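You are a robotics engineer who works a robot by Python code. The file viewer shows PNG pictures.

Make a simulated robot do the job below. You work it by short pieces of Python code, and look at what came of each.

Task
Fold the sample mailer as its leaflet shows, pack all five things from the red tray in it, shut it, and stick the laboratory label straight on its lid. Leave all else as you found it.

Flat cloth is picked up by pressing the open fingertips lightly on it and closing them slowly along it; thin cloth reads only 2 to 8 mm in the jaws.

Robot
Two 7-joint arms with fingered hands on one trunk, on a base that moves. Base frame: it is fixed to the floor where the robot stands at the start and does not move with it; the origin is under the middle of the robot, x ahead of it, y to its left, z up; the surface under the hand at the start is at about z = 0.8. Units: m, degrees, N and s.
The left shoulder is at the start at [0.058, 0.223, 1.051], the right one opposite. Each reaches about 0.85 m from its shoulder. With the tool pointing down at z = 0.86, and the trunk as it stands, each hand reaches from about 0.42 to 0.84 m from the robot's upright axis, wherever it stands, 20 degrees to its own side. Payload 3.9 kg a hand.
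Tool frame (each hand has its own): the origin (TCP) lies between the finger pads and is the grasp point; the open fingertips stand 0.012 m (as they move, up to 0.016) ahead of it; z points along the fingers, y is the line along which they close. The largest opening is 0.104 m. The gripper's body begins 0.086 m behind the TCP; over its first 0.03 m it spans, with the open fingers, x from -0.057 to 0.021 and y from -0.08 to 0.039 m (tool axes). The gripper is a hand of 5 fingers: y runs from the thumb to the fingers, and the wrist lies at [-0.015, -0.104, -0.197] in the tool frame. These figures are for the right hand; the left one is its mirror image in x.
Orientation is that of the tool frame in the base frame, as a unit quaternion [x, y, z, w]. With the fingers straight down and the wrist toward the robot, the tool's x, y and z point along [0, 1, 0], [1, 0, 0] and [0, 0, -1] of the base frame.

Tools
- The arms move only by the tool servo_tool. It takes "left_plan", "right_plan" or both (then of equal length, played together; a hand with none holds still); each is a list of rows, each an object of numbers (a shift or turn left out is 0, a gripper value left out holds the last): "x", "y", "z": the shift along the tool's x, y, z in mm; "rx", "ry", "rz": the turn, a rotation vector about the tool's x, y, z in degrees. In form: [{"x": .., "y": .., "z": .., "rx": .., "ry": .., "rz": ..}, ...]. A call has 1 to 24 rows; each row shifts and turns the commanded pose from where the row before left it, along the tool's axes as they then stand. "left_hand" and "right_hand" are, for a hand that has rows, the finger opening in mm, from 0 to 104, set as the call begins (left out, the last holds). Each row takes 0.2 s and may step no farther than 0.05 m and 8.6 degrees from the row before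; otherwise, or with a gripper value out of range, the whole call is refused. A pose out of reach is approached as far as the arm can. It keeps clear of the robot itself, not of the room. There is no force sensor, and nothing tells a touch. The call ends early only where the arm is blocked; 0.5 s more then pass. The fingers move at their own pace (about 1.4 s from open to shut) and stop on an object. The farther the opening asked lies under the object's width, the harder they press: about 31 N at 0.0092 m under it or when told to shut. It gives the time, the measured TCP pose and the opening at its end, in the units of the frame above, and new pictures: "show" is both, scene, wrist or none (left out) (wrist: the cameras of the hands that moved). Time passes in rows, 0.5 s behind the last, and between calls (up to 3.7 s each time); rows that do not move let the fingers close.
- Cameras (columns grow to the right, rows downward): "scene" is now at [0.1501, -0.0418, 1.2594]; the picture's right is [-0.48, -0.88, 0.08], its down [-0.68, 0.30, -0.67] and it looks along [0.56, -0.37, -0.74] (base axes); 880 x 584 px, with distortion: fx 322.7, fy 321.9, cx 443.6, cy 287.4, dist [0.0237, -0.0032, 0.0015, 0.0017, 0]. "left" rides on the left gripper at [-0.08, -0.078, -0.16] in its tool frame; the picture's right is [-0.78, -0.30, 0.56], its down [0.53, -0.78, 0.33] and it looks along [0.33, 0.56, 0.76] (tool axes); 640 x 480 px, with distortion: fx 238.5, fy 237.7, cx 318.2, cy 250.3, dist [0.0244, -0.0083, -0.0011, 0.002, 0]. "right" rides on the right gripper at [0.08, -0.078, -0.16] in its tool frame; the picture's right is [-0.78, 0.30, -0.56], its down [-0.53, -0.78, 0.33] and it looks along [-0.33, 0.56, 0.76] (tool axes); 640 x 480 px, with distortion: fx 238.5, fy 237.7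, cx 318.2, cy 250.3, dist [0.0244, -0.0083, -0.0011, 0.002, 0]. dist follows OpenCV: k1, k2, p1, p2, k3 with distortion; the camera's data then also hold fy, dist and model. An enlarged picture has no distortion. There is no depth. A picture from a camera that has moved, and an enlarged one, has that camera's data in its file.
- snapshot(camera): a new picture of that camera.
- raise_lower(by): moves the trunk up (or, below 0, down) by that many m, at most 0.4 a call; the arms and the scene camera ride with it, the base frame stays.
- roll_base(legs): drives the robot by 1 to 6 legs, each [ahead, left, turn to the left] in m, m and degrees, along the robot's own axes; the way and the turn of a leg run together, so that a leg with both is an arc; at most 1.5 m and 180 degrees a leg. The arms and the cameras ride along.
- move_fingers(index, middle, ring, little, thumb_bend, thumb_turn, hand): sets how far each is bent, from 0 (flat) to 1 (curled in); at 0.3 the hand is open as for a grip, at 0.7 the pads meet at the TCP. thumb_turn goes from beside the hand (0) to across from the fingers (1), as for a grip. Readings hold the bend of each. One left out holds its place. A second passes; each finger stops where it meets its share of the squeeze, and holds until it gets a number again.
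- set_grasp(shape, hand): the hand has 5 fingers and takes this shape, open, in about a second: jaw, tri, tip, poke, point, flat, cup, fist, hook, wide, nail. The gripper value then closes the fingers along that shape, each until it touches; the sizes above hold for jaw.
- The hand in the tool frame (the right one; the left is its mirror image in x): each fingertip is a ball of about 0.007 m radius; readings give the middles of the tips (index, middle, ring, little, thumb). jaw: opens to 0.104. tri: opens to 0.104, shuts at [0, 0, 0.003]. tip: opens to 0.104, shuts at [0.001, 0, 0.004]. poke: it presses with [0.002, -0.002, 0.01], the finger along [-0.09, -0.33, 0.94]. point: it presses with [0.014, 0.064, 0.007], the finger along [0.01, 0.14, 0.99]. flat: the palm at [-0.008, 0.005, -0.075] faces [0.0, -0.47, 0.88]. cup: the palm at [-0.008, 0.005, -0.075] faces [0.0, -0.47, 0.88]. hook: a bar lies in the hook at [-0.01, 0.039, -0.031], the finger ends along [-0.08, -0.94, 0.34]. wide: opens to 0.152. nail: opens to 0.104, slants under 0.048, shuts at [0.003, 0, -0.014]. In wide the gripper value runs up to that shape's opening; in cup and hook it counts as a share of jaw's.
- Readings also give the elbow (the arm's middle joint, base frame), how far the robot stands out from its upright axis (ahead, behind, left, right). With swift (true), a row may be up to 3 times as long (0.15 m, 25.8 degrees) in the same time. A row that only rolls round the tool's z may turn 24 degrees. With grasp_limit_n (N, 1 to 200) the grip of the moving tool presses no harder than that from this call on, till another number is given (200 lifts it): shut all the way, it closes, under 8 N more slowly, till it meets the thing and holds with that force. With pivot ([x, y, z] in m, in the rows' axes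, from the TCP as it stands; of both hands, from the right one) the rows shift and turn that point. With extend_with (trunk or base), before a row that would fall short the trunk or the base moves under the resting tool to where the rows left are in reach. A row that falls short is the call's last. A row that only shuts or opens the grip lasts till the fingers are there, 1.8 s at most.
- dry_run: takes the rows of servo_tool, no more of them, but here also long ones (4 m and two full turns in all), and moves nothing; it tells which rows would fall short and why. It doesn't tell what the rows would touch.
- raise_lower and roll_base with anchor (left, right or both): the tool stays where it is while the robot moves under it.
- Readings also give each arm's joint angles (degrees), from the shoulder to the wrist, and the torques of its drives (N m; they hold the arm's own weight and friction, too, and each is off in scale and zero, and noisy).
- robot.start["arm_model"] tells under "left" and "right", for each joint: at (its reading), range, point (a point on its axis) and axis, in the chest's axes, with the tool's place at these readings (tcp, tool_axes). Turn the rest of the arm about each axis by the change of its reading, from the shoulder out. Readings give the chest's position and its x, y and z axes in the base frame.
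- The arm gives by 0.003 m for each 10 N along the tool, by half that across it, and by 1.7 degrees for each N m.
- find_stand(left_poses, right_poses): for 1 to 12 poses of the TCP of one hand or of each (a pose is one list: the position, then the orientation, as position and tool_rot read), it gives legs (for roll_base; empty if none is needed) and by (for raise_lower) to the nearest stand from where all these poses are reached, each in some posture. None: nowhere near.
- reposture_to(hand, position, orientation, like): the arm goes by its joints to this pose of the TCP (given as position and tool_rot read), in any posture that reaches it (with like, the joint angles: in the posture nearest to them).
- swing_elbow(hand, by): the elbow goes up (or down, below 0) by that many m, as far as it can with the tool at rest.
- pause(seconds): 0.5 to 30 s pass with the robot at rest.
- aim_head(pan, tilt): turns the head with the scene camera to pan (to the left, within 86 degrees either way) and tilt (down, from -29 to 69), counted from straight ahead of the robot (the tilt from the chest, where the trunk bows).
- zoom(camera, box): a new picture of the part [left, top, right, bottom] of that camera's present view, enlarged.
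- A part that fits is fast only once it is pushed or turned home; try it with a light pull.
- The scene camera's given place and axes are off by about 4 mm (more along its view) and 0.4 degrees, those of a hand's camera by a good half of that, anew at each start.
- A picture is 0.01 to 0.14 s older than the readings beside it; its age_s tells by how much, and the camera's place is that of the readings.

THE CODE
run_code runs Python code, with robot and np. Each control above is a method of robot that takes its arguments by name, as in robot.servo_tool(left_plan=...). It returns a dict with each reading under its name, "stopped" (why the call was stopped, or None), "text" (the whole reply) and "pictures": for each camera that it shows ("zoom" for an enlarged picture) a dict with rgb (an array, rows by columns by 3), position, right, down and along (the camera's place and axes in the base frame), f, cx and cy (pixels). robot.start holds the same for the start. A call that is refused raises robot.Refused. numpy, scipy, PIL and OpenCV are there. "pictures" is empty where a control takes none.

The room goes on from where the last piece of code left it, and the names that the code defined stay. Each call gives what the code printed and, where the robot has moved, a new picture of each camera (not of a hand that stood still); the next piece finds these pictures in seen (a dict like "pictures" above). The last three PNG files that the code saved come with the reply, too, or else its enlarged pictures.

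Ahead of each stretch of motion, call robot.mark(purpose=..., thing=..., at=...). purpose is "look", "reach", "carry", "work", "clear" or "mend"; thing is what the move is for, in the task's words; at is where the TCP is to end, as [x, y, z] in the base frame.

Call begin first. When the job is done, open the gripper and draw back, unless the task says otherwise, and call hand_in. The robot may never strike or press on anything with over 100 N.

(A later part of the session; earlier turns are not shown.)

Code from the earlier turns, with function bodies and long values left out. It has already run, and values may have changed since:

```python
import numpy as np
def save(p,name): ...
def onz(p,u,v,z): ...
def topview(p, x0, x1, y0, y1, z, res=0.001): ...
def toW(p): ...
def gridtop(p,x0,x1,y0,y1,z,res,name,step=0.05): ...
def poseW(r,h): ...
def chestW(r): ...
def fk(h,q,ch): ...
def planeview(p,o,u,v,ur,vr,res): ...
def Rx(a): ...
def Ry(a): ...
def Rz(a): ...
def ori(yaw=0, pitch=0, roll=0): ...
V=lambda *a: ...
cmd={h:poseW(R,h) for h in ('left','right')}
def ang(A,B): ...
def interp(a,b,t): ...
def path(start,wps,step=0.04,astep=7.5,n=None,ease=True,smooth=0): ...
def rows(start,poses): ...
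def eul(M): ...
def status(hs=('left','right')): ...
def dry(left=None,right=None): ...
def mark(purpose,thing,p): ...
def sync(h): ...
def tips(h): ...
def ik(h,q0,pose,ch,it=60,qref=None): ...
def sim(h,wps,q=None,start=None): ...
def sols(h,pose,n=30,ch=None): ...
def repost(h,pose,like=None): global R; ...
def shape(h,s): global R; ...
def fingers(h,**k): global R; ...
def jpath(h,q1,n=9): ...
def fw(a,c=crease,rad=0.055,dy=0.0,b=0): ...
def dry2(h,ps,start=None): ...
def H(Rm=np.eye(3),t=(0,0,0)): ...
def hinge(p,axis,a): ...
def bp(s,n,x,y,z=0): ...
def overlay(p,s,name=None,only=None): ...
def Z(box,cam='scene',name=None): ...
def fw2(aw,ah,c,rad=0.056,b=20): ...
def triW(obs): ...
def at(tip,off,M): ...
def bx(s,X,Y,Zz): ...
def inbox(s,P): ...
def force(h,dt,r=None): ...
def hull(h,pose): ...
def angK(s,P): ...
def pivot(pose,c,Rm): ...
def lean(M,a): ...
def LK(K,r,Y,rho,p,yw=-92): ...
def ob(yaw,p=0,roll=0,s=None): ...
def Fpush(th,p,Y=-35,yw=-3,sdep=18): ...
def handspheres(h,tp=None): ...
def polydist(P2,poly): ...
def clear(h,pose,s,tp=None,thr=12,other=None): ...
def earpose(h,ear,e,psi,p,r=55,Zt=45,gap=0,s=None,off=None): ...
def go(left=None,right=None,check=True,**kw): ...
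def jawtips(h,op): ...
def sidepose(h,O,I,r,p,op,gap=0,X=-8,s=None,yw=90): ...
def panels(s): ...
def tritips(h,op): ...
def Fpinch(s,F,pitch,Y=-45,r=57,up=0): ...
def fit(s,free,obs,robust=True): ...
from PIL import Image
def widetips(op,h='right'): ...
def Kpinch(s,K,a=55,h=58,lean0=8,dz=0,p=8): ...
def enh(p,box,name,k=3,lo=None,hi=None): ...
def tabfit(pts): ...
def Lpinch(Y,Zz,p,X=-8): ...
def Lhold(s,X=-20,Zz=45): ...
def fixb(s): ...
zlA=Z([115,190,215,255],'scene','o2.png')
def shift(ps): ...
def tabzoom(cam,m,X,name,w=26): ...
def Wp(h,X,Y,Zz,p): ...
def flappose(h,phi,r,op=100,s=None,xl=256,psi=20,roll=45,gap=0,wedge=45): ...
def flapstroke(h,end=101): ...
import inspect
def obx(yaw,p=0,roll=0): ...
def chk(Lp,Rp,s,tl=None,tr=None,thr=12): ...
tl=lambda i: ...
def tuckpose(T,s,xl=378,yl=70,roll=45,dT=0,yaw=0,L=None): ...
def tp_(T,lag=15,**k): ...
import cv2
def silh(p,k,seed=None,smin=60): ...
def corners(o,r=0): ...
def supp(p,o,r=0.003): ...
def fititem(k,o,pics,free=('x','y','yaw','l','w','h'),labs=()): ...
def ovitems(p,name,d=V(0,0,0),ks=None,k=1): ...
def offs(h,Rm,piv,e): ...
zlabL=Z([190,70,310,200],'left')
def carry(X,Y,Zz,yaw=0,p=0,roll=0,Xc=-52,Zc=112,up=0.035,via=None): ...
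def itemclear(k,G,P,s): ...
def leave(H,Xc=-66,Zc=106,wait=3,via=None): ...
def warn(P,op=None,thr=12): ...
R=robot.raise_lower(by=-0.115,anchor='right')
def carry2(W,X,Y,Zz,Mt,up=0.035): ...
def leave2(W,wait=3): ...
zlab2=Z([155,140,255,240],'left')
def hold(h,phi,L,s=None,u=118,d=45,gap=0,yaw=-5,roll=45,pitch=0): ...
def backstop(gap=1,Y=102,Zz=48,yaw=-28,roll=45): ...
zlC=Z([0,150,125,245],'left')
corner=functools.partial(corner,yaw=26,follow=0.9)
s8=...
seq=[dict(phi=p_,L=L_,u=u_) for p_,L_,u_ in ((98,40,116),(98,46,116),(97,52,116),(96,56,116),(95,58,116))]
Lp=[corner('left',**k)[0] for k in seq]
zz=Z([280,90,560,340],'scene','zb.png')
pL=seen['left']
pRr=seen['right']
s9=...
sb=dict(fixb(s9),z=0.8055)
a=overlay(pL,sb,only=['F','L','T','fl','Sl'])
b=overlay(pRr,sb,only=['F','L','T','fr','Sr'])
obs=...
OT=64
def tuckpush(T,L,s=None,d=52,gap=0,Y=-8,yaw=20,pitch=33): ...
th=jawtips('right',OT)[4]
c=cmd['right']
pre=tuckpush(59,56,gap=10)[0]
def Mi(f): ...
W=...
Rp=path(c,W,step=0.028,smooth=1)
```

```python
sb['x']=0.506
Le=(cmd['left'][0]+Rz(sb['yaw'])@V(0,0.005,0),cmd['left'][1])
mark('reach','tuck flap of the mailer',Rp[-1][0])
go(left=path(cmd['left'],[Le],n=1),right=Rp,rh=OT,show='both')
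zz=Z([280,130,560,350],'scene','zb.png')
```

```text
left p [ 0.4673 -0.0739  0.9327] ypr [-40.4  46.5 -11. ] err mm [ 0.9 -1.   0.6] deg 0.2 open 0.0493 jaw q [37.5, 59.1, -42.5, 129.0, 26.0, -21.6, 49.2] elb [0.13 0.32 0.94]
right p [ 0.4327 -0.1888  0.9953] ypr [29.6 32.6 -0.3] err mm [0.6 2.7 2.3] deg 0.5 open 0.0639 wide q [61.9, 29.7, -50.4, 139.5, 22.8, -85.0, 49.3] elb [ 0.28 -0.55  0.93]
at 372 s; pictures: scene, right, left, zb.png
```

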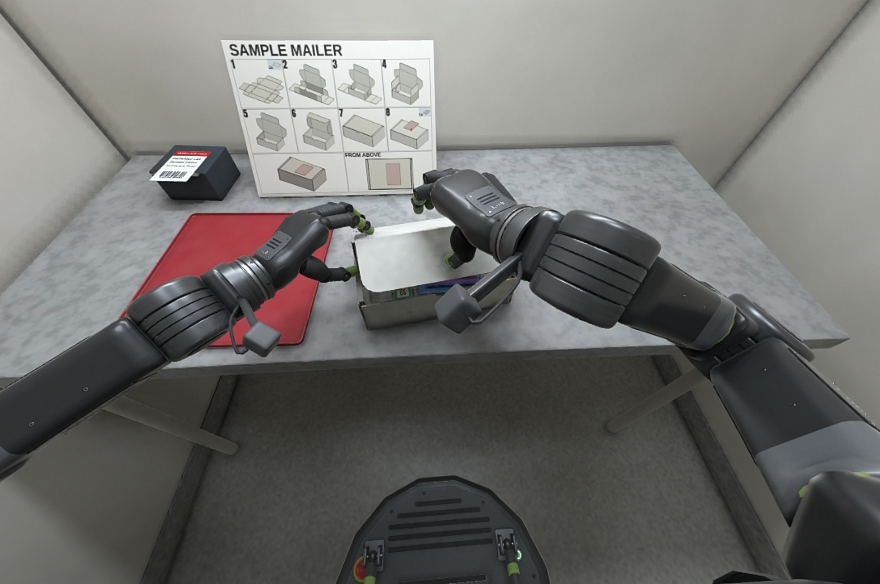

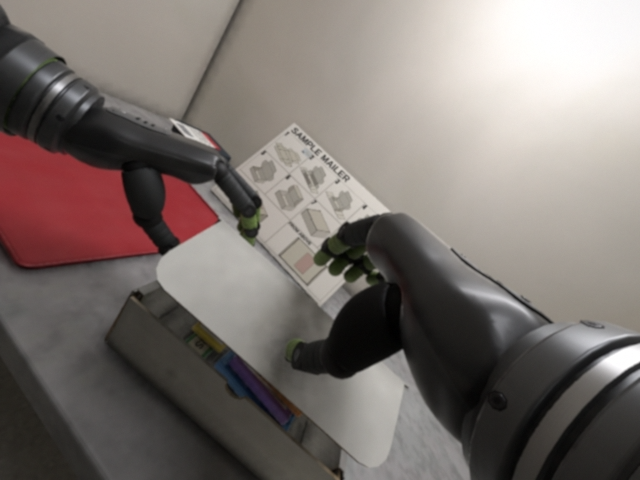

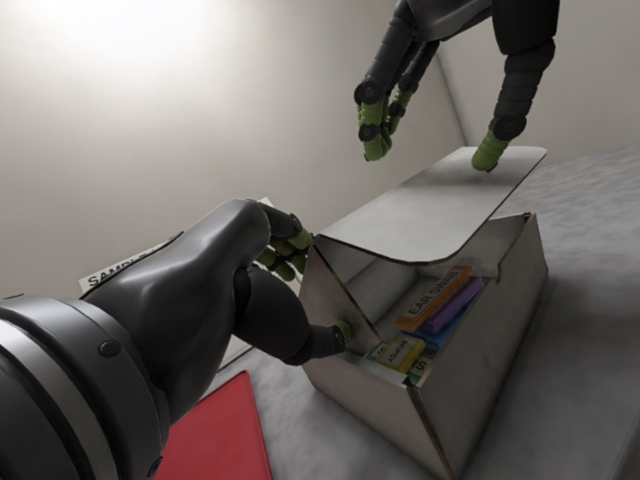

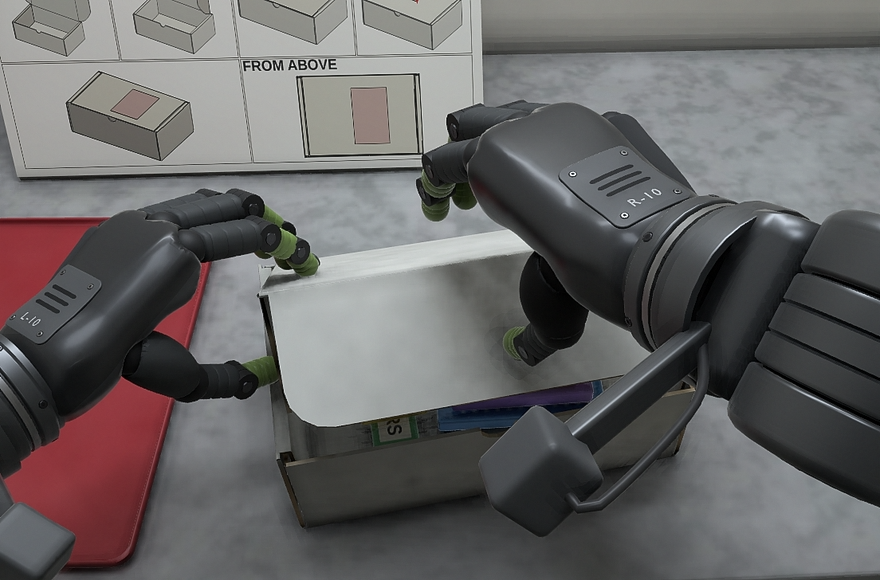

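```python
OB=68
ix=jawtips('left',OB)[0];c=cmd['left'];Mb=obx(-32,0,-45)
def Mi(f): return interp(c,(c[0],Mb),f)[1]
BS=at(bx(sb,92.3,101,48),ix,Mb)
W=[at(bx(sb,2,118,165),ix,Mi(0.12)),at(bx(sb,55,148,135),ix,Mi(0.55)),at(bx(sb,100,140,75),ix,Mi(0.92)),at(bx(sb,101,110,50),ix,Mb),BS]
Lp=[c]*2+path(c,W,step=0.028,smooth=1);print(len(Lp))
Rt=tuckpush(60,55,gap=0)[0]
print([(i,x) for i,x in enumerate([clear('left',ps,dict(sb,L=55),jawtips('left',OB),thr=8,other=Rt) for ps in Lp]) if x])
q=sim('left',Lp[3::2]+[BS])
```

```text
12
[(0, 'L:idx 4, Ol:th 6, Sl:th 6, Il:th 8, fl:th 4'), (1, 'L:idx 4, Ol:th 6, Sl:th 6, Il:th 8, fl:th 4'), (8, 'Ol:idx 6'), (9, 'Ol:idx 8'), (11, 'K:idx 2')]
[ 0.47  -0.042  0.941] [-39.7  39.9 -17.5] q [ 52  68 -54 126  48 -18  44] err 0 0 elb [0.13 0.35 1.  ] wr [0.34 0.12 1.02]
[ 0.493 -0.017  0.931] [-37.1  29.3 -27.3] q [ 69  69 -68 115  91 -22  17] err 0 0 elb [0.15 0.35 1.03] wr [0.38 0.15 1.03]
[ 0.522 -0.006  0.905] [-31.8  16.7 -36.5] q [ 71  61 -67 100 109 -36   7] err 0 0 elb [0.19 0.33 1.02] wr [0.44 0.17 1.02]
[ 0.547 -0.018  0.87 ] [-25.    4.2 -43.3] q [ 71  52 -68  85 114 -45   5] err 0 0 elb [0.23 0.29 1.  ] wr [0.5  0.16 1.  ]
[ 0.545 -0.045  0.852] [-22.4  -0.  -45. ] q [ 71  48 -70  84 113 -45   9] err 0 0 elb [0.24 0.28 1.  ] wr [0.51 0.13 0.98]
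[ 0.545 -0.045  0.852] [-22.4  -0.  -45. ] q [ 71  48 -70  84 113 -45   9] err 0 0 elb [0.24 0.28 0.99] wr [0.51 0.13 0.98]
at 372 s; pictures: none, as the robot has not moved
```

```python
offs('right',np.eye(3),V(0,0,0),V(0.0005,0.0015,0.0018))
Rp=path(cmd['right'],[Rt],n=2)
mark('reach','rear wall of the mailer',BS[0])
go(left=Lp,right=Rp,lh=OB,show='both')
zz=Z([280,130,560,350],'scene','zb.png')
```

```text
left p [ 0.5454 -0.0447  0.8527] ypr [-22.8   0.3 -44.9] err mm [0.1 0.5 0.5] deg 0.3 open 0.0689 jaw q [72.0, 48.4, -71.7, 83.8, 114.2, -44.3, 7.5] elb [0.24 0.28 1.  ]
right p [ 0.4362 -0.1898  0.9876] ypr [29.8 32.6 -0.2] err mm [-1.1  0.7  1.4] deg 0.5 open 0.0643 wide q [60.4, 30.4, -50.9, 138.8, 21.6, -82.9, 48.9] elb [ 0.28 -0.55  0.93]
at 374 s; pictures: scene, right, left, zb.png
```

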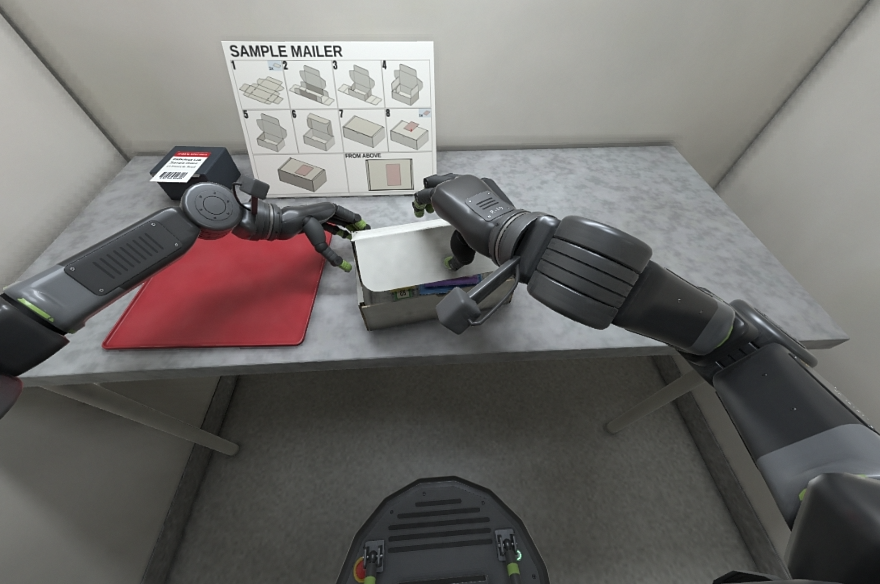

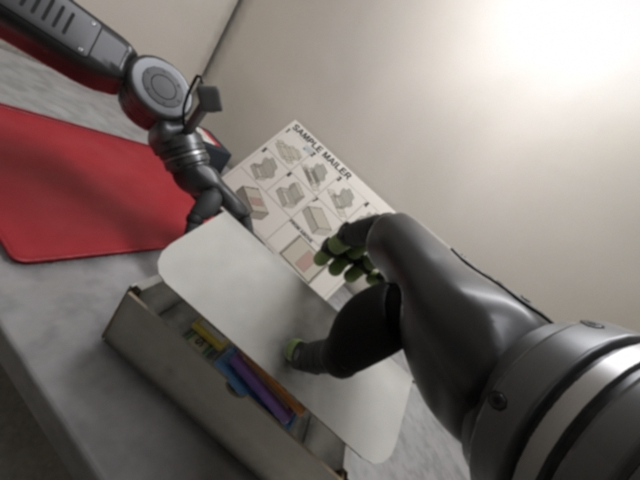

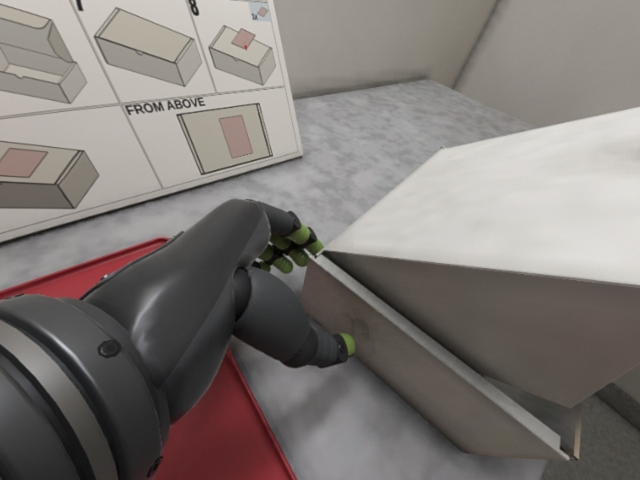

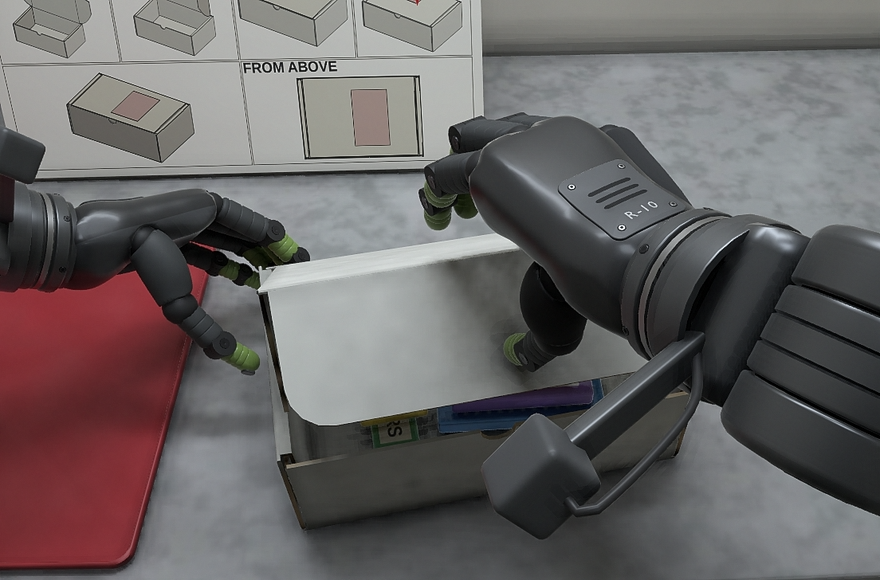

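```python
zfa2=Z([160,85,300,190],'left','zfa2.png')
sb['x']=0.507
Rp=[tuckpush(T_,L_)[0] for T_,L_ in ((65,54),(73,54),(81,54),(89,54.5),(96,55.5),(101,57))]
mark('work','tuck flap of the mailer',tuckpush(99,69)[0][0])
go(right=Rp,show='both')
zz=Z([280,130,560,350],'scene','zb.png')
pL=robot.snapshot(camera='left')['pictures']['left'];save(pL,'pl.png')
```

```text
right p [ 0.4566 -0.1893  0.9522] ypr [29.7 32.4 -0.2] err mm [-1.9 -2.2  1.1] deg 0.6 open 0.0643 wide q [55.7, 31.7, -52.8, 134.4, 17.3, -75.1, 47.4] elb [ 0.26 -0.56  0.91]
at 376 s; pictures: scene, right, zfa2.png, zb.png, pl.png
```

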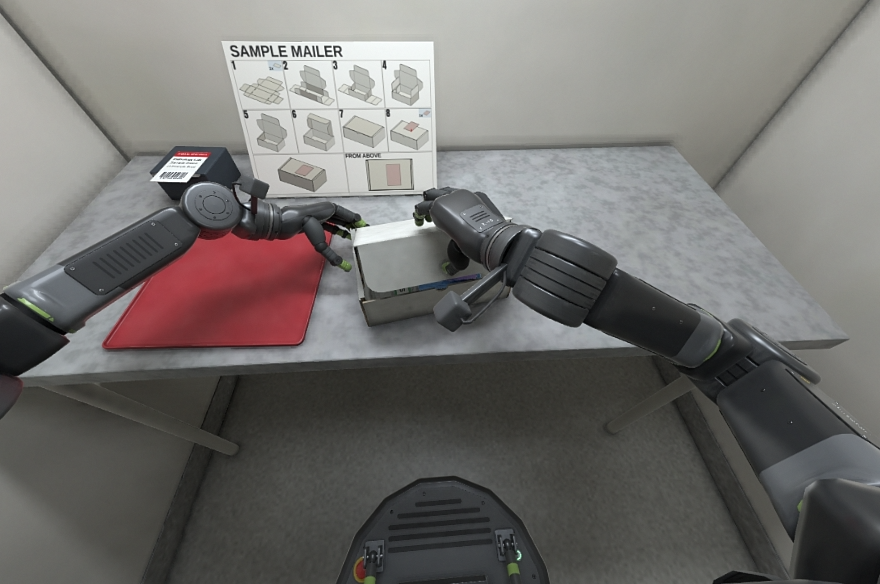

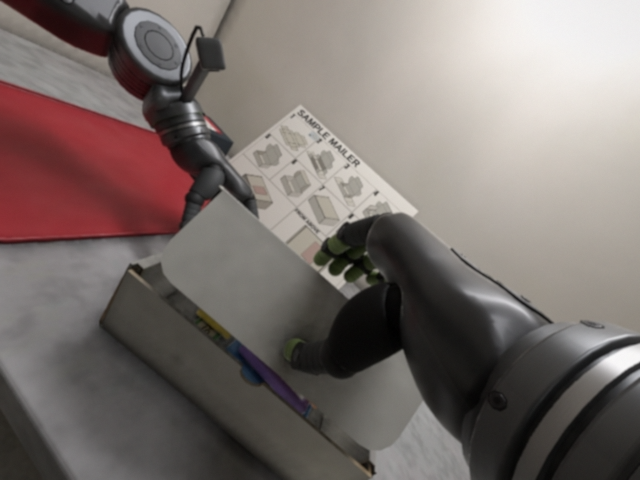

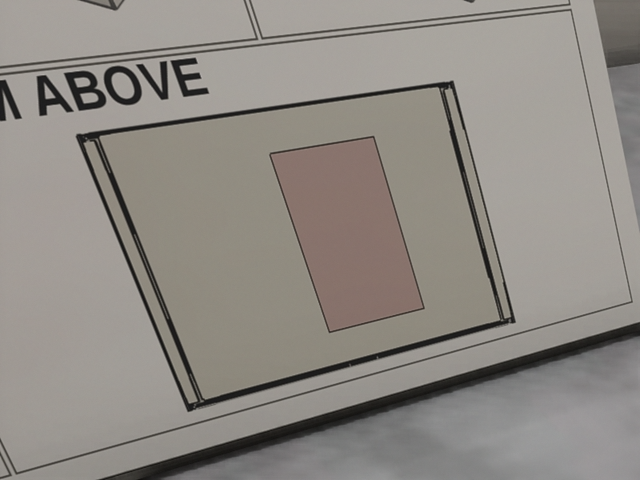

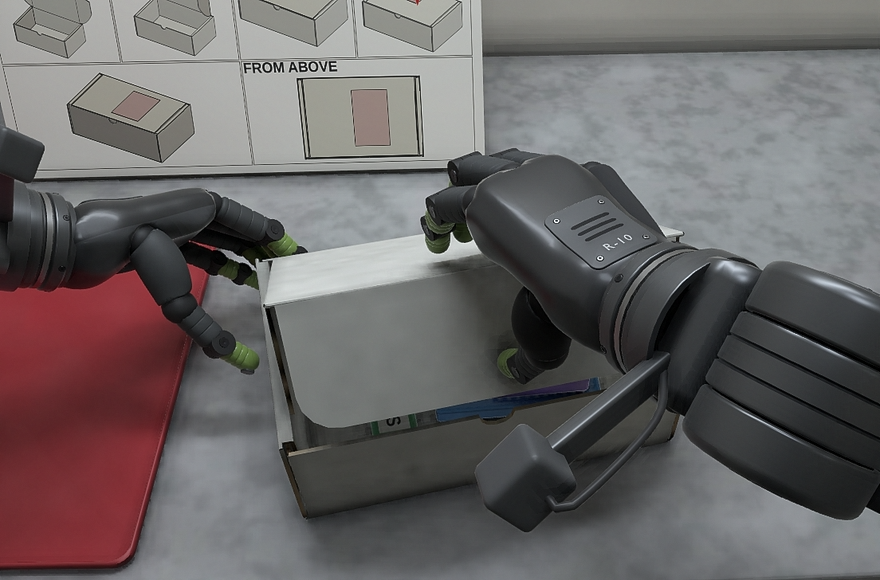

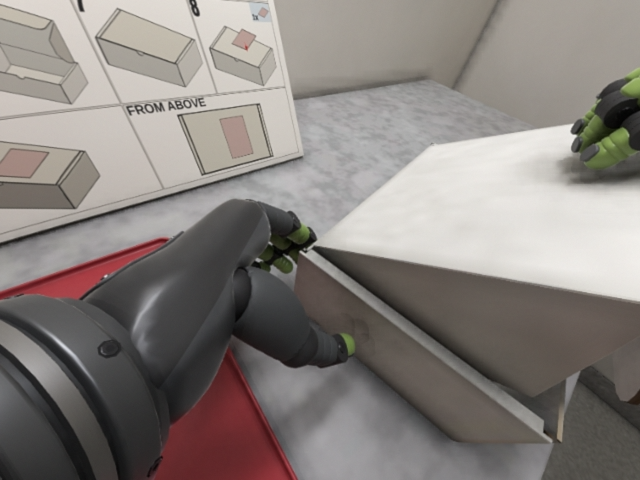

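```python
pRr=seen['right']
zt=Z([500,330,640,470],'left','zt.png')
s11=fit(dict(s9,L=58,T=92),['x','y','yaw','K','L','T'],[(zz,'F',-162.5,125,288,457),(zz,'F',-82.5,125,306,518),(zz,'F',-82.5,-125,676,438),(zz,'L',322.5,117.5,263,307),(zz,'L',322.5,-117.5,684,232),(zz,'T',399,95,333,427),(zz,'T',382,112.5,295,402),(zz,'K',162.5,117.5,270,260),(zz,'F',-152,0,497,419)])
overlay(zz,s11,'ov.png',only=['F','K','L','T','Sl','Sr'])
t=fixb(s11);t['x']+=0.001
a=overlay(pL,t,only=['F','L','T','fl','Sl','Ol']);b=overlay(pRr,t,only=['F','L','T','Sr'])
Image.fromarray(np.hstack([np.array(a),np.array(b)])).save('ovh.png')
print(inbox(t,tips('left')[0]),inbox(t,tips('right')),inbox(t,(panels(t)['T'][0]@V(399,0,0,1))[:3]/1000))
```

```text
{'x': 0.5165, 'y': -0.1834, 'z': 0.8063, 'yaw': 11.6, 'pit': 0, 'F': 86.7, 'K': 91.9, 'L': 55.4, 'Ol': 89.1, 'Or': 90, 'rol': 0, 'eKl': 90, 'fl': 95, 'eFr': 90, 'eKr': 90, 'eFl': 90, 'Il': 180, 'dl': 0, 'Ir': 180, 'fr': 95, 'T': 98.1} res [[-1, -2], [4, 0], [-11, 1], [0, 0], [-3, 0], [1, -2], [2, 3], [1, 1], [-2, 2]]
[[86.  96.1 49. ]] [[-30.1  18.3 164. ]
 [-25.    2.5 163.4]
 [-22.  -14.5 166.8]
 [-21.8 -28.7 178.3]
 [-92.9  -7.5 122.3]] [[-86.2  -0.   97.4]]
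at 376 s; pictures: zt.png, ov.png, ovh.png
```

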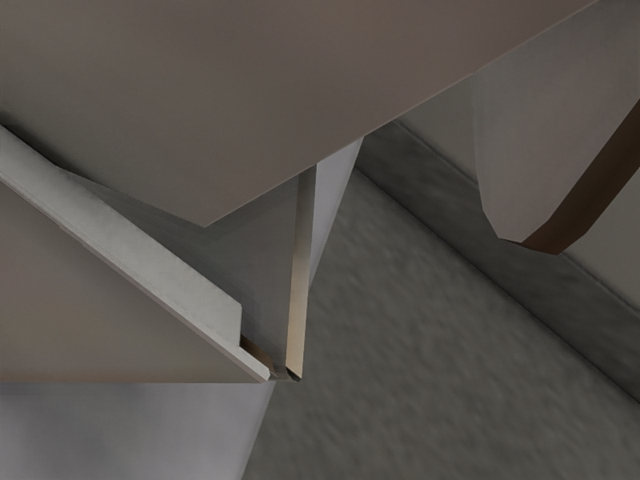

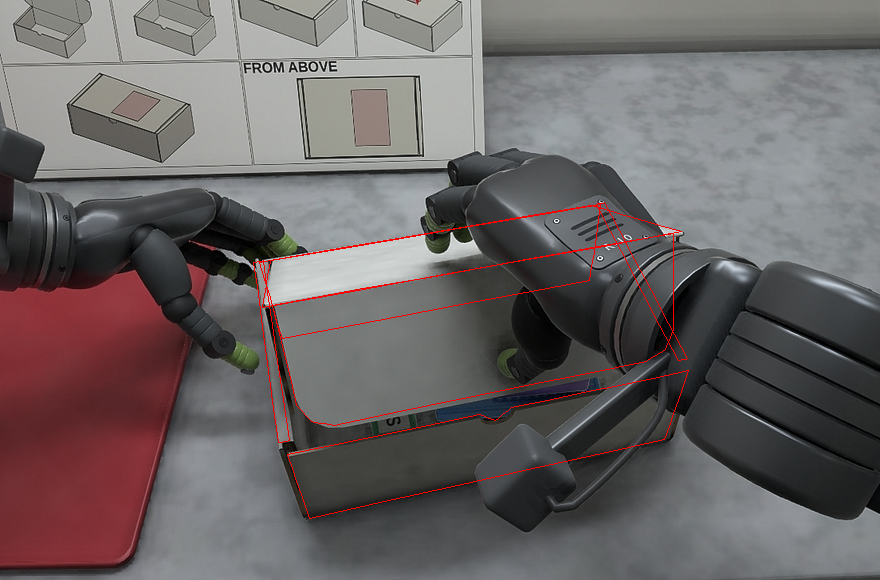

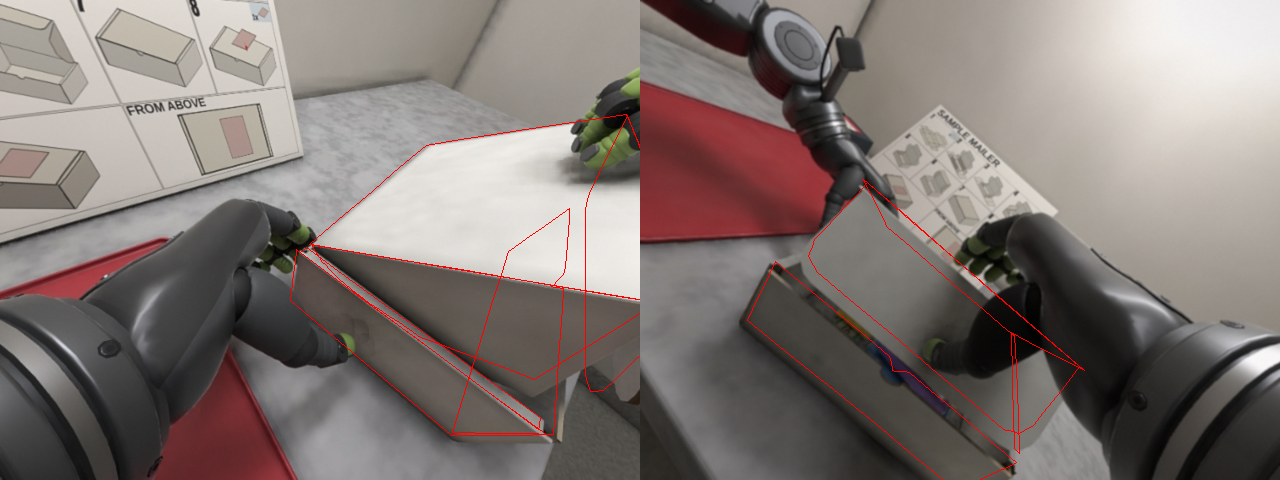

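```python
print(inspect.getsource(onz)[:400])
def ray(p,u,v):
    q=toW(p);P=onz(q,u,v,q['position'][2]-0.1);d=P-q['position'];return q['position'],d/np.linalg.norm(d)
def xz(s,obs):
    A=[];b=[]
    for p,u,v in obs:
        o,d=ray(p,u,v);o=inbox(s,o)[0];d=d@Rz(s['yaw']);n=V(d[2],-d[0]);n/=np.linalg.norm(n);A.append(n);b.append(n@o[[0,2]])
    x,res,_,_=np.linalg.lstsq(np.array(A),np.array(b),rcond=None);return x.round(1),(np.array(A)@x-np.array(b)).round(1)
print('tip',xz(t,[(zt,482,207),(zt,472,72),(zz,333,427),(zz,500,397),(pRr,178,289),(pRr,300,397)]))
print('Ftop',xz(t,[(zt,294,374),(zt,307,170),(zz,288,456),(zz,470,420),(pRr,130,268),(pRr,300,419)]))
print('crease',xz(t,[(zz,265,307),(zz,480,268),(pRr,222,187),(pRr,320,277),(pL,628,114)]))
print(inbox(t,toW(zt)['position']),inbox(t,toW(pRr)['position']))
```

```text
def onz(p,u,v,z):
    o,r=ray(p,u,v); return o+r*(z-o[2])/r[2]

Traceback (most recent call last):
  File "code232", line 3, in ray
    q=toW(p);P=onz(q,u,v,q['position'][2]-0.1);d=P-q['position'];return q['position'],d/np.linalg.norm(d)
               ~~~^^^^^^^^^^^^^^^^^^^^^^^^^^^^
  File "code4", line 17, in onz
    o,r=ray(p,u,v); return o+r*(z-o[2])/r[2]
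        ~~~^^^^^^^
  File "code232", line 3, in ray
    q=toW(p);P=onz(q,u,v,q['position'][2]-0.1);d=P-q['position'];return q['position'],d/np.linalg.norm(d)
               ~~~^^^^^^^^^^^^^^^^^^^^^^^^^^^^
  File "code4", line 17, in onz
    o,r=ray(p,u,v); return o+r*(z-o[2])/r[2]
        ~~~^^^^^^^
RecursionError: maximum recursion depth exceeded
at 376 s; pictures: none, as the robot has not moved
```

```python
import linecache
src=''.join(linecache.getlines(onz.__code__.co_filename))
i=src.index('def ray');j=src.index('\ndef ',i+5);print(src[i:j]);exec(src[i:j],globals())
def xz(s,obs):
    A=[];b=[]
    for p,u,v in obs:
        o,d=ray(toW(p),u,v);o=inbox(s,o)[0];d=d@Rz(s['yaw']);n=V(d[2],-d[0]);n/=np.linalg.norm(n);A.append(n);b.append(n@o[[0,2]])
    x,res,_,_=np.linalg.lstsq(np.array(A),np.array(b),rcond=None);return x.round(1),(np.array(A)@x-np.array(b)).round(1)
print('tip',xz(t,[(zt,482,207),(zt,472,72),(zz,333,427),(zz,500,397),(pRr,178,289),(pRr,300,397)]))
print('Ftop',xz(t,[(zt,294,374),(zt,307,170),(zz,288,456),(zz,470,420),(pRr,130,268),(pRr,300,419)]))
print('crease',xz(t,[(zz,265,307),(zz,480,268),(pRr,222,187),(pRr,320,277),(pL,628,114)]))
print(inbox(t,toW(zt)['position']),inbox(t,toW(pRr)['position']))
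```

```text
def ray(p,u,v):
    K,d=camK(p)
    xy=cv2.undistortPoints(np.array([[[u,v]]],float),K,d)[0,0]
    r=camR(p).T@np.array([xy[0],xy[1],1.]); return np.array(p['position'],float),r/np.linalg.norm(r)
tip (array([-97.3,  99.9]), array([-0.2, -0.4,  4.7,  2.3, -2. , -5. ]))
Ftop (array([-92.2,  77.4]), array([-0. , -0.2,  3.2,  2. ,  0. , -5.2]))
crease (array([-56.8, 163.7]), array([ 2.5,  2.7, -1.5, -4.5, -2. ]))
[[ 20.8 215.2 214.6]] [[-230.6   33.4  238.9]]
at 376 s; pictures: none, as the robot has not moved
```

```python
sb=dict(t,x=0.5128,y=-0.1793,z=0.8045,K=90,L=57.4,T=90,F=86.5,fl=89,fr=89)
A=panels(sb)['T'][0];loc=np.linalg.inv(A)@np.append(tips('right')[4]*1000,1);print(loc)
th=np.array(R['right_fingertips'][4]);err=poseW(R,'right')[0]-cmd['right'][0]
def thumbto(T,L,d=53,Y=-6,M=None,gap=0,s=None):
    t_=dict(s or sb,L=L,T=T);A=panels(t_)['T'][0];c=(A@V(322.5+d,Y,-(8.2+gap),1))[:3]/1000
    M=cmd['right'][1] if M is None else M
    return at(c-err,th,M)
Rp=[thumbto(T_,57.4,Y=y_) for T_,y_ in ((94,-6),(98,-4.5),(102,-3))];print([inbox(sb,p[0])[0] for p in [cmd['right']]+Rp])
go(right=Rp,show='both')
zz=Z([280,130,560,350],'scene','zb.png');zt=Z([500,330,640,470],'left','zt.png')
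```

```text
[377.90979619  -7.54943012  -7.57282005   1.        ]
[array([-54.8,   3.3, 145.1]), array([-51.3,   4.7, 145.4]), array([-48.3,   6.2, 143.2]), array([-45.1,   7.7, 141.3])]
right p [ 0.4662 -0.1829  0.948 ] ypr [29.4 32.5 -0.4] err mm [-0.9 -2.   0.7] deg 0.7 open 0.0669 wide q [56.5, 30.9, -54.2, 132.2, 16.4, -74.0, 47.7] elb [ 0.26 -0.55  0.91]
at 377 s; pictures: scene, right, zb.png, zt.png
```

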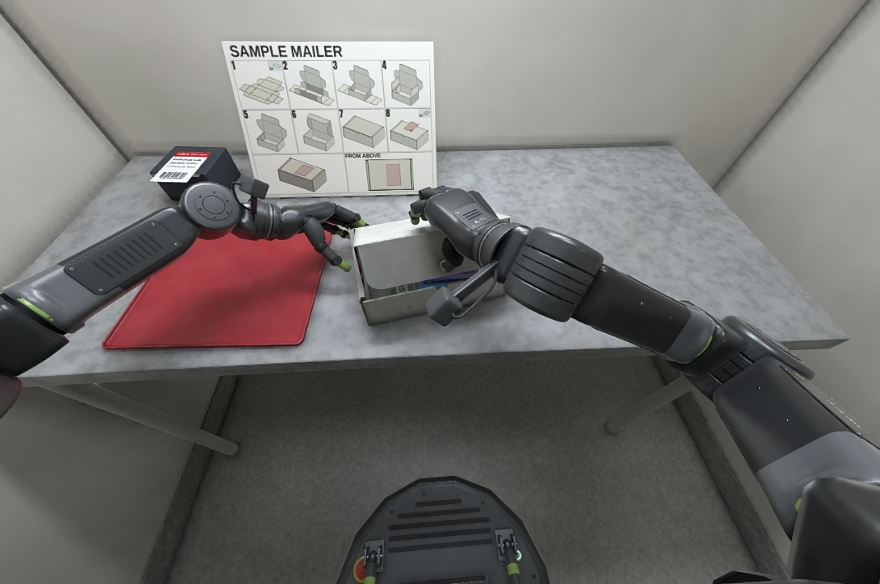

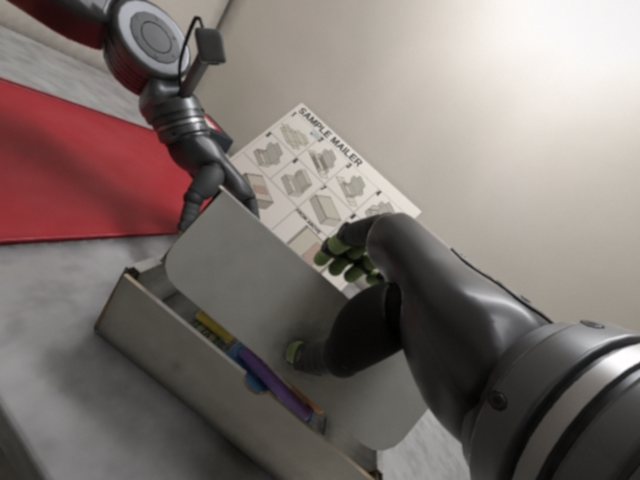

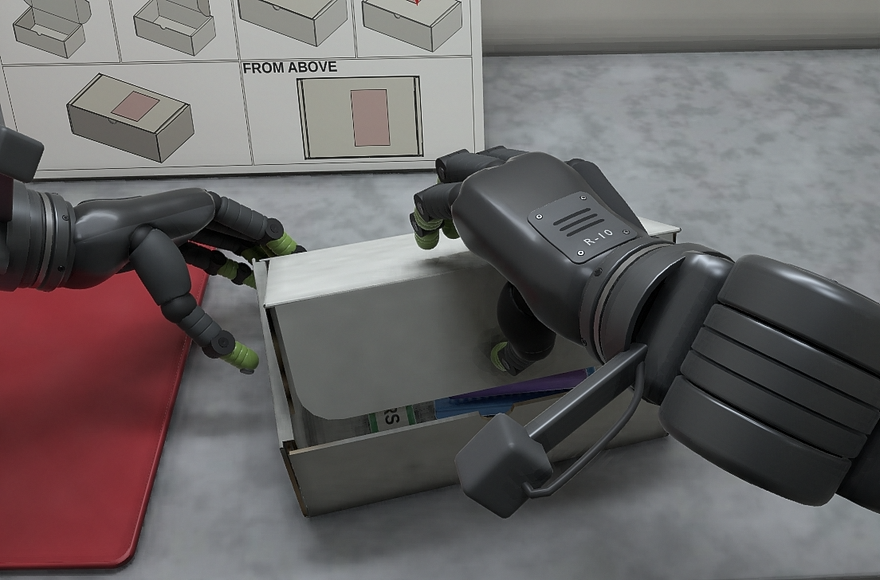

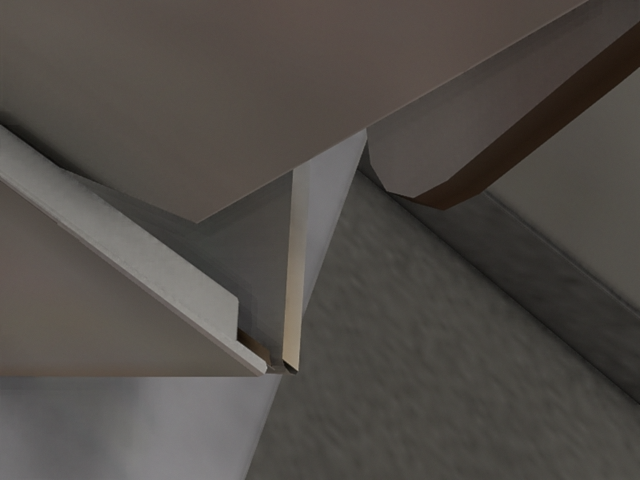

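```python
pRr=seen['right'];pL=robot.snapshot(camera='left')['pictures']['left']
t=dict(sb,yaw=12.4)
print('tip',xz(t,[(zt,370,165),(zt,367,130),(zz,336,418),(zz,500,385),(pRr,180,290),(pRr,305,399)]))
print('Ftop',xz(t,[(zt,290,367),(zt,302,168),(zz,289,455),(zz,465,414),(pRr,126,272),(pRr,300,421)]))
print('crease',xz(t,[(zz,265,307),(zz,480,262),(pRr,222,188),(pRr,320,275)]))
s12=fit(dict(s11),['x','y','yaw','L','T'],[(zz,'F',-162.5,125,289,455),(zz,'F',-82.5,125,307,517),(zz,'F',-82.5,-125,668,435),(zz,'L',322.5,117.5,263,307),(zz,'L',322.5,-117.5,681,229),(zz,'T',399,95,336,418),(zz,'K',162.5,117.5,269,259),(zz,'F',-152,0,494,414)])
```

```text
tip (array([-79.7,  94.5]), array([-0.4, -0.1,  3.8,  2.5, -1.4, -4.8]))
Ftop (array([-83.6,  78.3]), array([ 0.1, -0.2,  1.6,  2.9, -0.2, -4.3]))
crease (array([-35.1, 154.3]), array([-1.2,  1.2,  0.7, -0.8]))
{'x': 0.5189, 'y': -0.1831, 'z': 0.8063, 'yaw': 12.2, 'pit': 0, 'F': 86.7, 'K': 91.9, 'L': 55.6, 'Ol': 89.1, 'Or': 90, 'rol': 0, 'eKl': 90, 'fl': 95, 'eFr': 90, 'eKr': 90, 'eFl': 90, 'Il': 180, 'dl': 0, 'Ir': 180, 'fr': 95, 'T': 103.1} res [[0, -2], [4, 0], [-4, 0], [1, 0], [-1, 0], [-1, 0], [0, 1], [2, 4]]
at 377 s; pictures: none, as the robot has not moved
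```

```python
Rp=[thumbto(T_,L_,Y=-2.5) for T_,L_ in ((105,58),(106,60.5),(106,63.5),(105,66.5),(104,69))]
for p in Rp: print(inbox(sb,p[0]+err+p[1]@th)[0],inbox(sb,p[0]+err+p[1]@np.array(R['right_fingertips'][0]))[0])
go(right=Rp,show='both')
zz=Z([280,130,560,350],'scene','zb.png');zt=Z([500,330,640,470],'left','zt.png')
```

```text
[-76.1  -2.5 115.2] [-13.6  22.9 157.6]
[-76.7  -2.5 107.9] [-14.2  22.9 150.3]
[-78.   -2.5  99.6] [-15.5  22.9 141.9]
[-79.7  -2.5  91.4] [-17.2  22.9 133.8]
[-81.   -2.5  84.6] [-18.5  22.9 126.9]
right p [ 0.4648 -0.1815  0.9136] ypr [29.6 32.6 -0.3] err mm [ 0.5 -0.6  0. ] deg 0.6 open 0.0627 wide q [51.2, 31.9, -56.1, 131.4, 10.7, -69.4, 48.2] elb [ 0.25 -0.56  0.89]
at 379 s; pictures: scene, right, zb.png, zt.png
```

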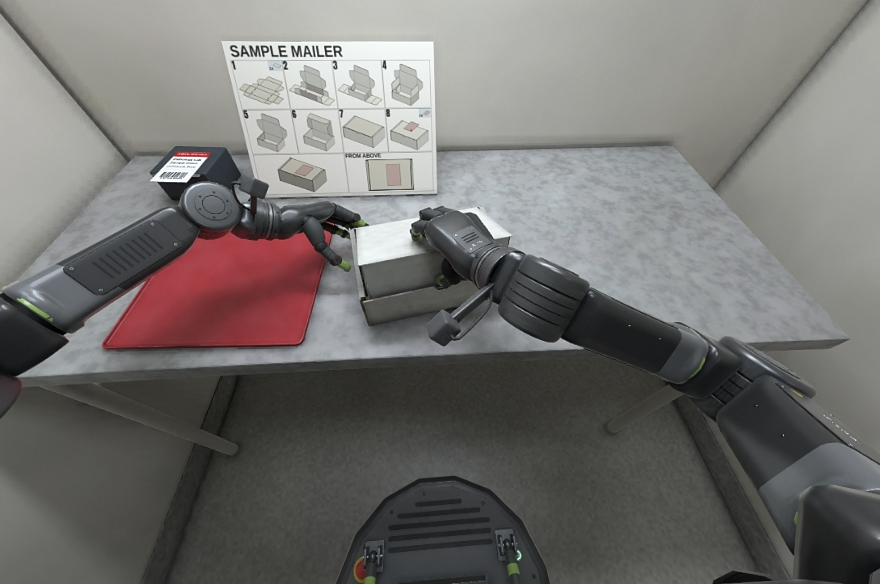

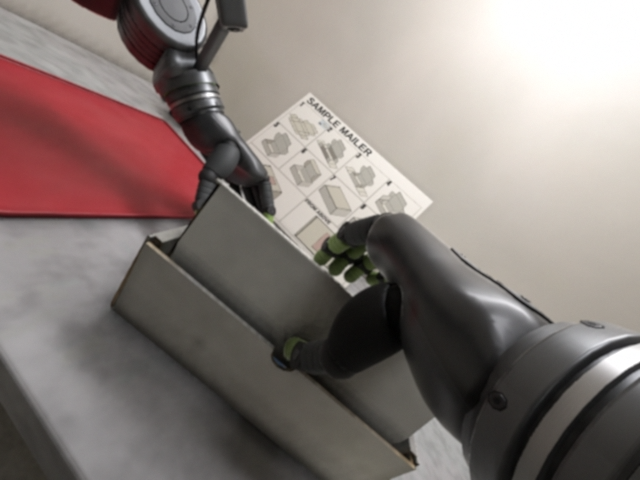

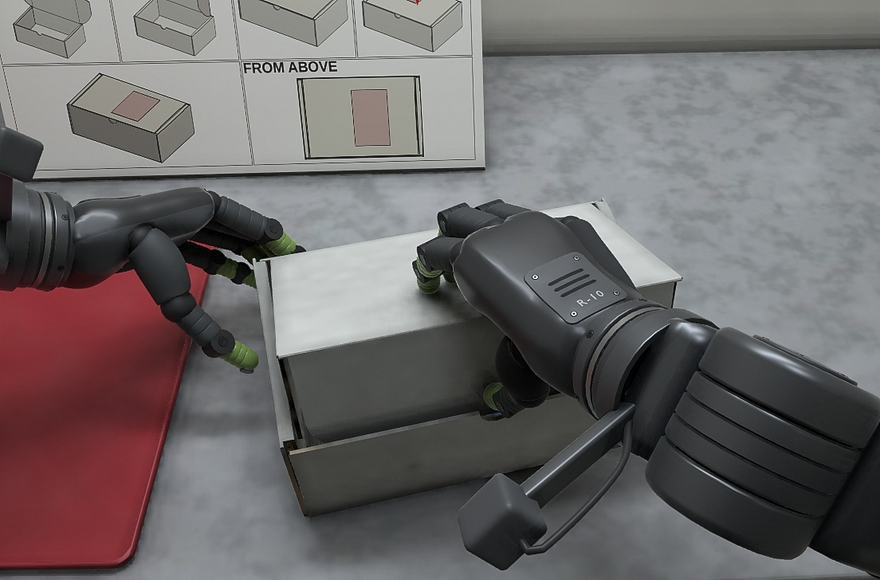

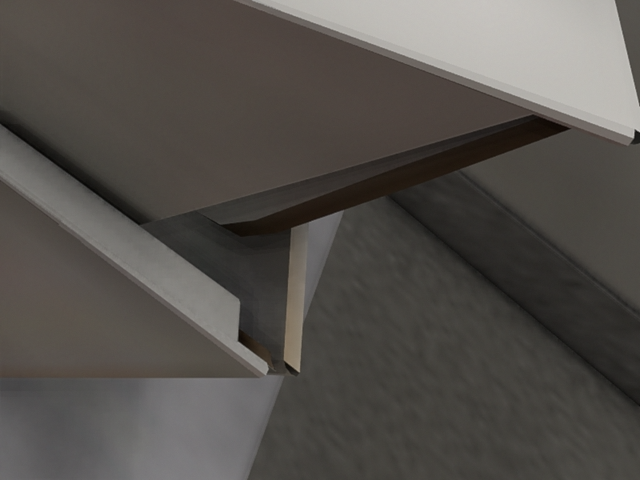

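```python
ix=np.array(R['right_fingertips'][0]);M=cmd['right'][1];err=poseW(R,'right')[0]-cmd['right'][0]
print(inbox(sb,tips('right')))
I0=inbox(sb,tips('right')[0])[0]
Rp=[at(bx(sb,X_,I0[1],Z_)-err,ix,M) for X_,Z_ in ((-25,131),(-33,135),(-36,129),(-39,118),(-41,106),(-42.5,96),(-43,89),(-43,85.5))]
mark('work','lid of the mailer',Rp[-1][0])
go(right=Rp,show='both')
zz=Z([280,130,560,350],'scene','zb.png');zt=Z([440,270,640,470],'left','zt.png')
print(inbox(sb,tips('right')))
```

```text
[[-15.8  24.2 125.5]
 [-10.7   8.4 124.9]
 [ -7.7  -8.6 128.4]
 [ -7.6 -22.8 139.9]
 [-78.   -2.   83.3]]
right p [ 0.4362 -0.1845  0.8752] ypr [29.7 32.8 -0.2] err mm [-1.5  1.8  1.9] deg 0.4 open 0.0634 wide q [43.7, 34.2, -59.1, 134.1, 1.9, -66.4, 50.7] elb [ 0.21 -0.57  0.87]
[[ -44.5   27.1   87.2]
 [ -38.3   10.9   87.1]
 [ -36.3   -5.7   90.1]
 [ -36.2  -19.9  101.5]
 [-106.5    0.2   45.6]]
at 381 s; pictures: scene, right, zb.png, zt.png
```

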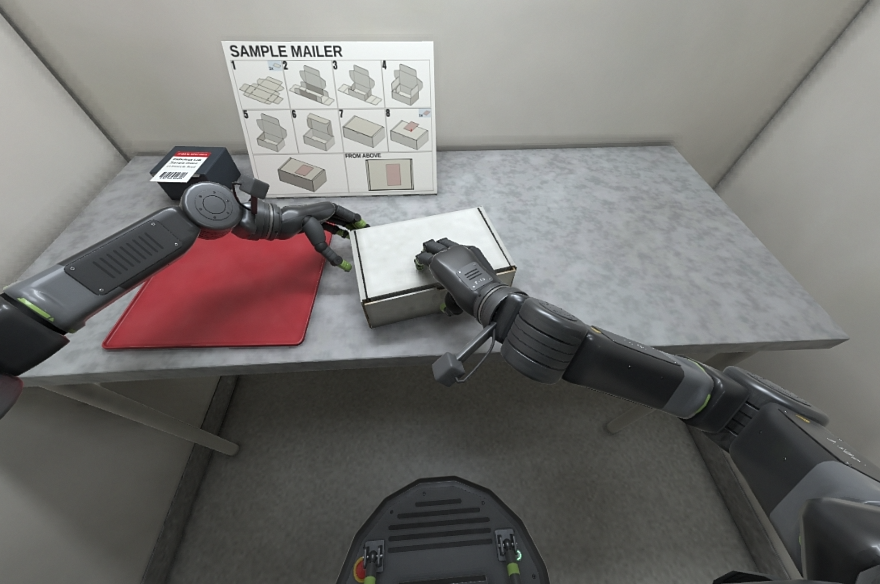

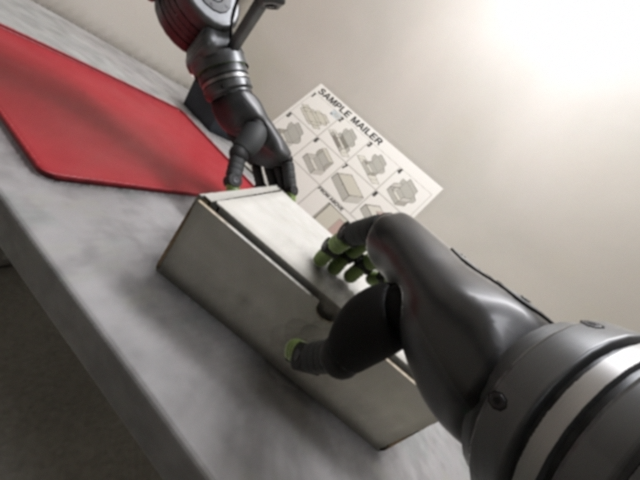

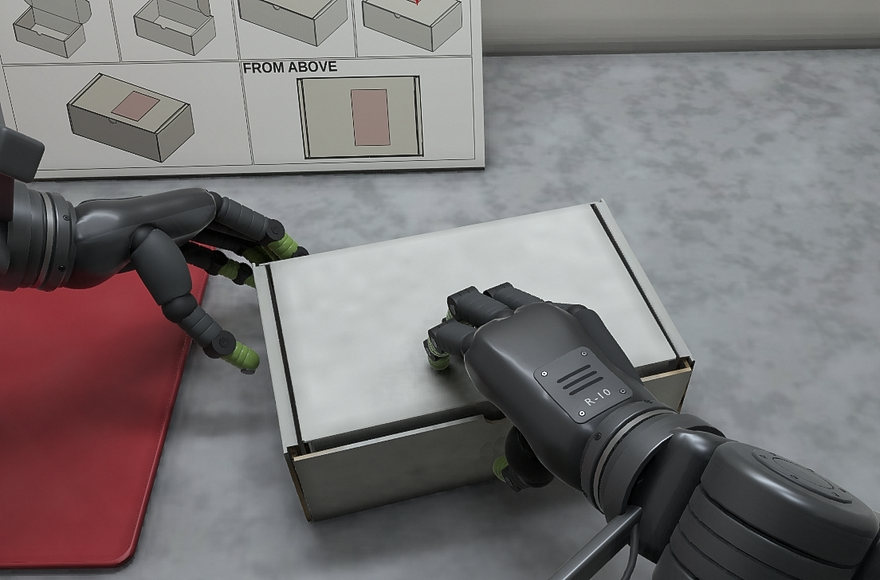

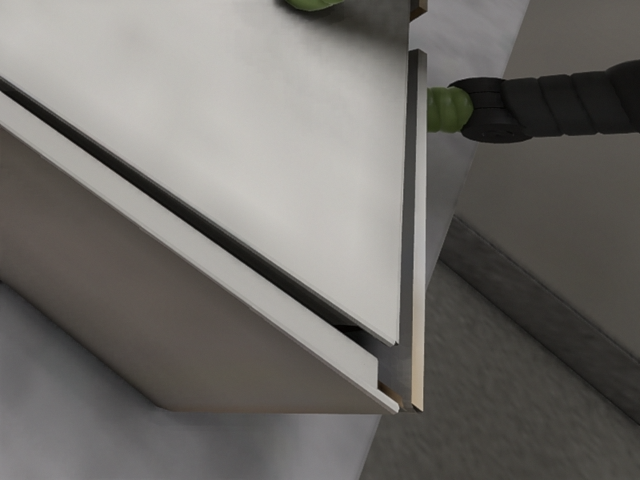

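```python
Hm=cv2.getPerspectiveTransform(np.float32([(80,135),(452,83),(513,321),(189,409)]),np.float32([(83.5,128.5),(83.5,-128.5),(-83.5,-128.5),(-83.5,128.5)]))
lab=cv2.perspectiveTransform(np.float32([[(270,153),(374,136),(424,308),(329,332)]]),Hm)[0];print(lab.round(1),lab.mean(0))
Hm=cv2.getPerspectiveTransform(np.float32([(297,77),(420,74),(424,156),(304,158)]),np.float32([(83.5,128.5),(83.5,-128.5),(-83.5,-128.5),(-83.5,128.5)]))
lab=cv2.perspectiveTransform(np.float32([[(351,90),(386,89),(390,145),(355,146)]]),Hm)[0];print(lab.round(1),lab.mean(0))
zlD=Z([135,135,255,215],'scene')
im=Image.new('RGB',(1520,1060))
for k,(z,o) in enumerate(((zlA,(0,0)),(zlabL,(880,0)),(zlC,(880,480)),(zlab2,(0,580)))): im.paste(Image.fromarray(z['rgb']),o)
im.save('labs.png');save(zlD,'zlD.png')
```

```text
[[ 58.1  18.2]
 [ 58.2 -57.9]
 [-58.3 -58. ]
 [-58.3  18.2]] [ -0.05945301 -19.852999  ]
[[ 54.8  17. ]
 [ 55.2 -56.3]
 [-59.4 -57.7]
 [-60.2  16.9]] [ -2.388713 -20.030819]
at 381 s; pictures: labs.png, zlD.png
```

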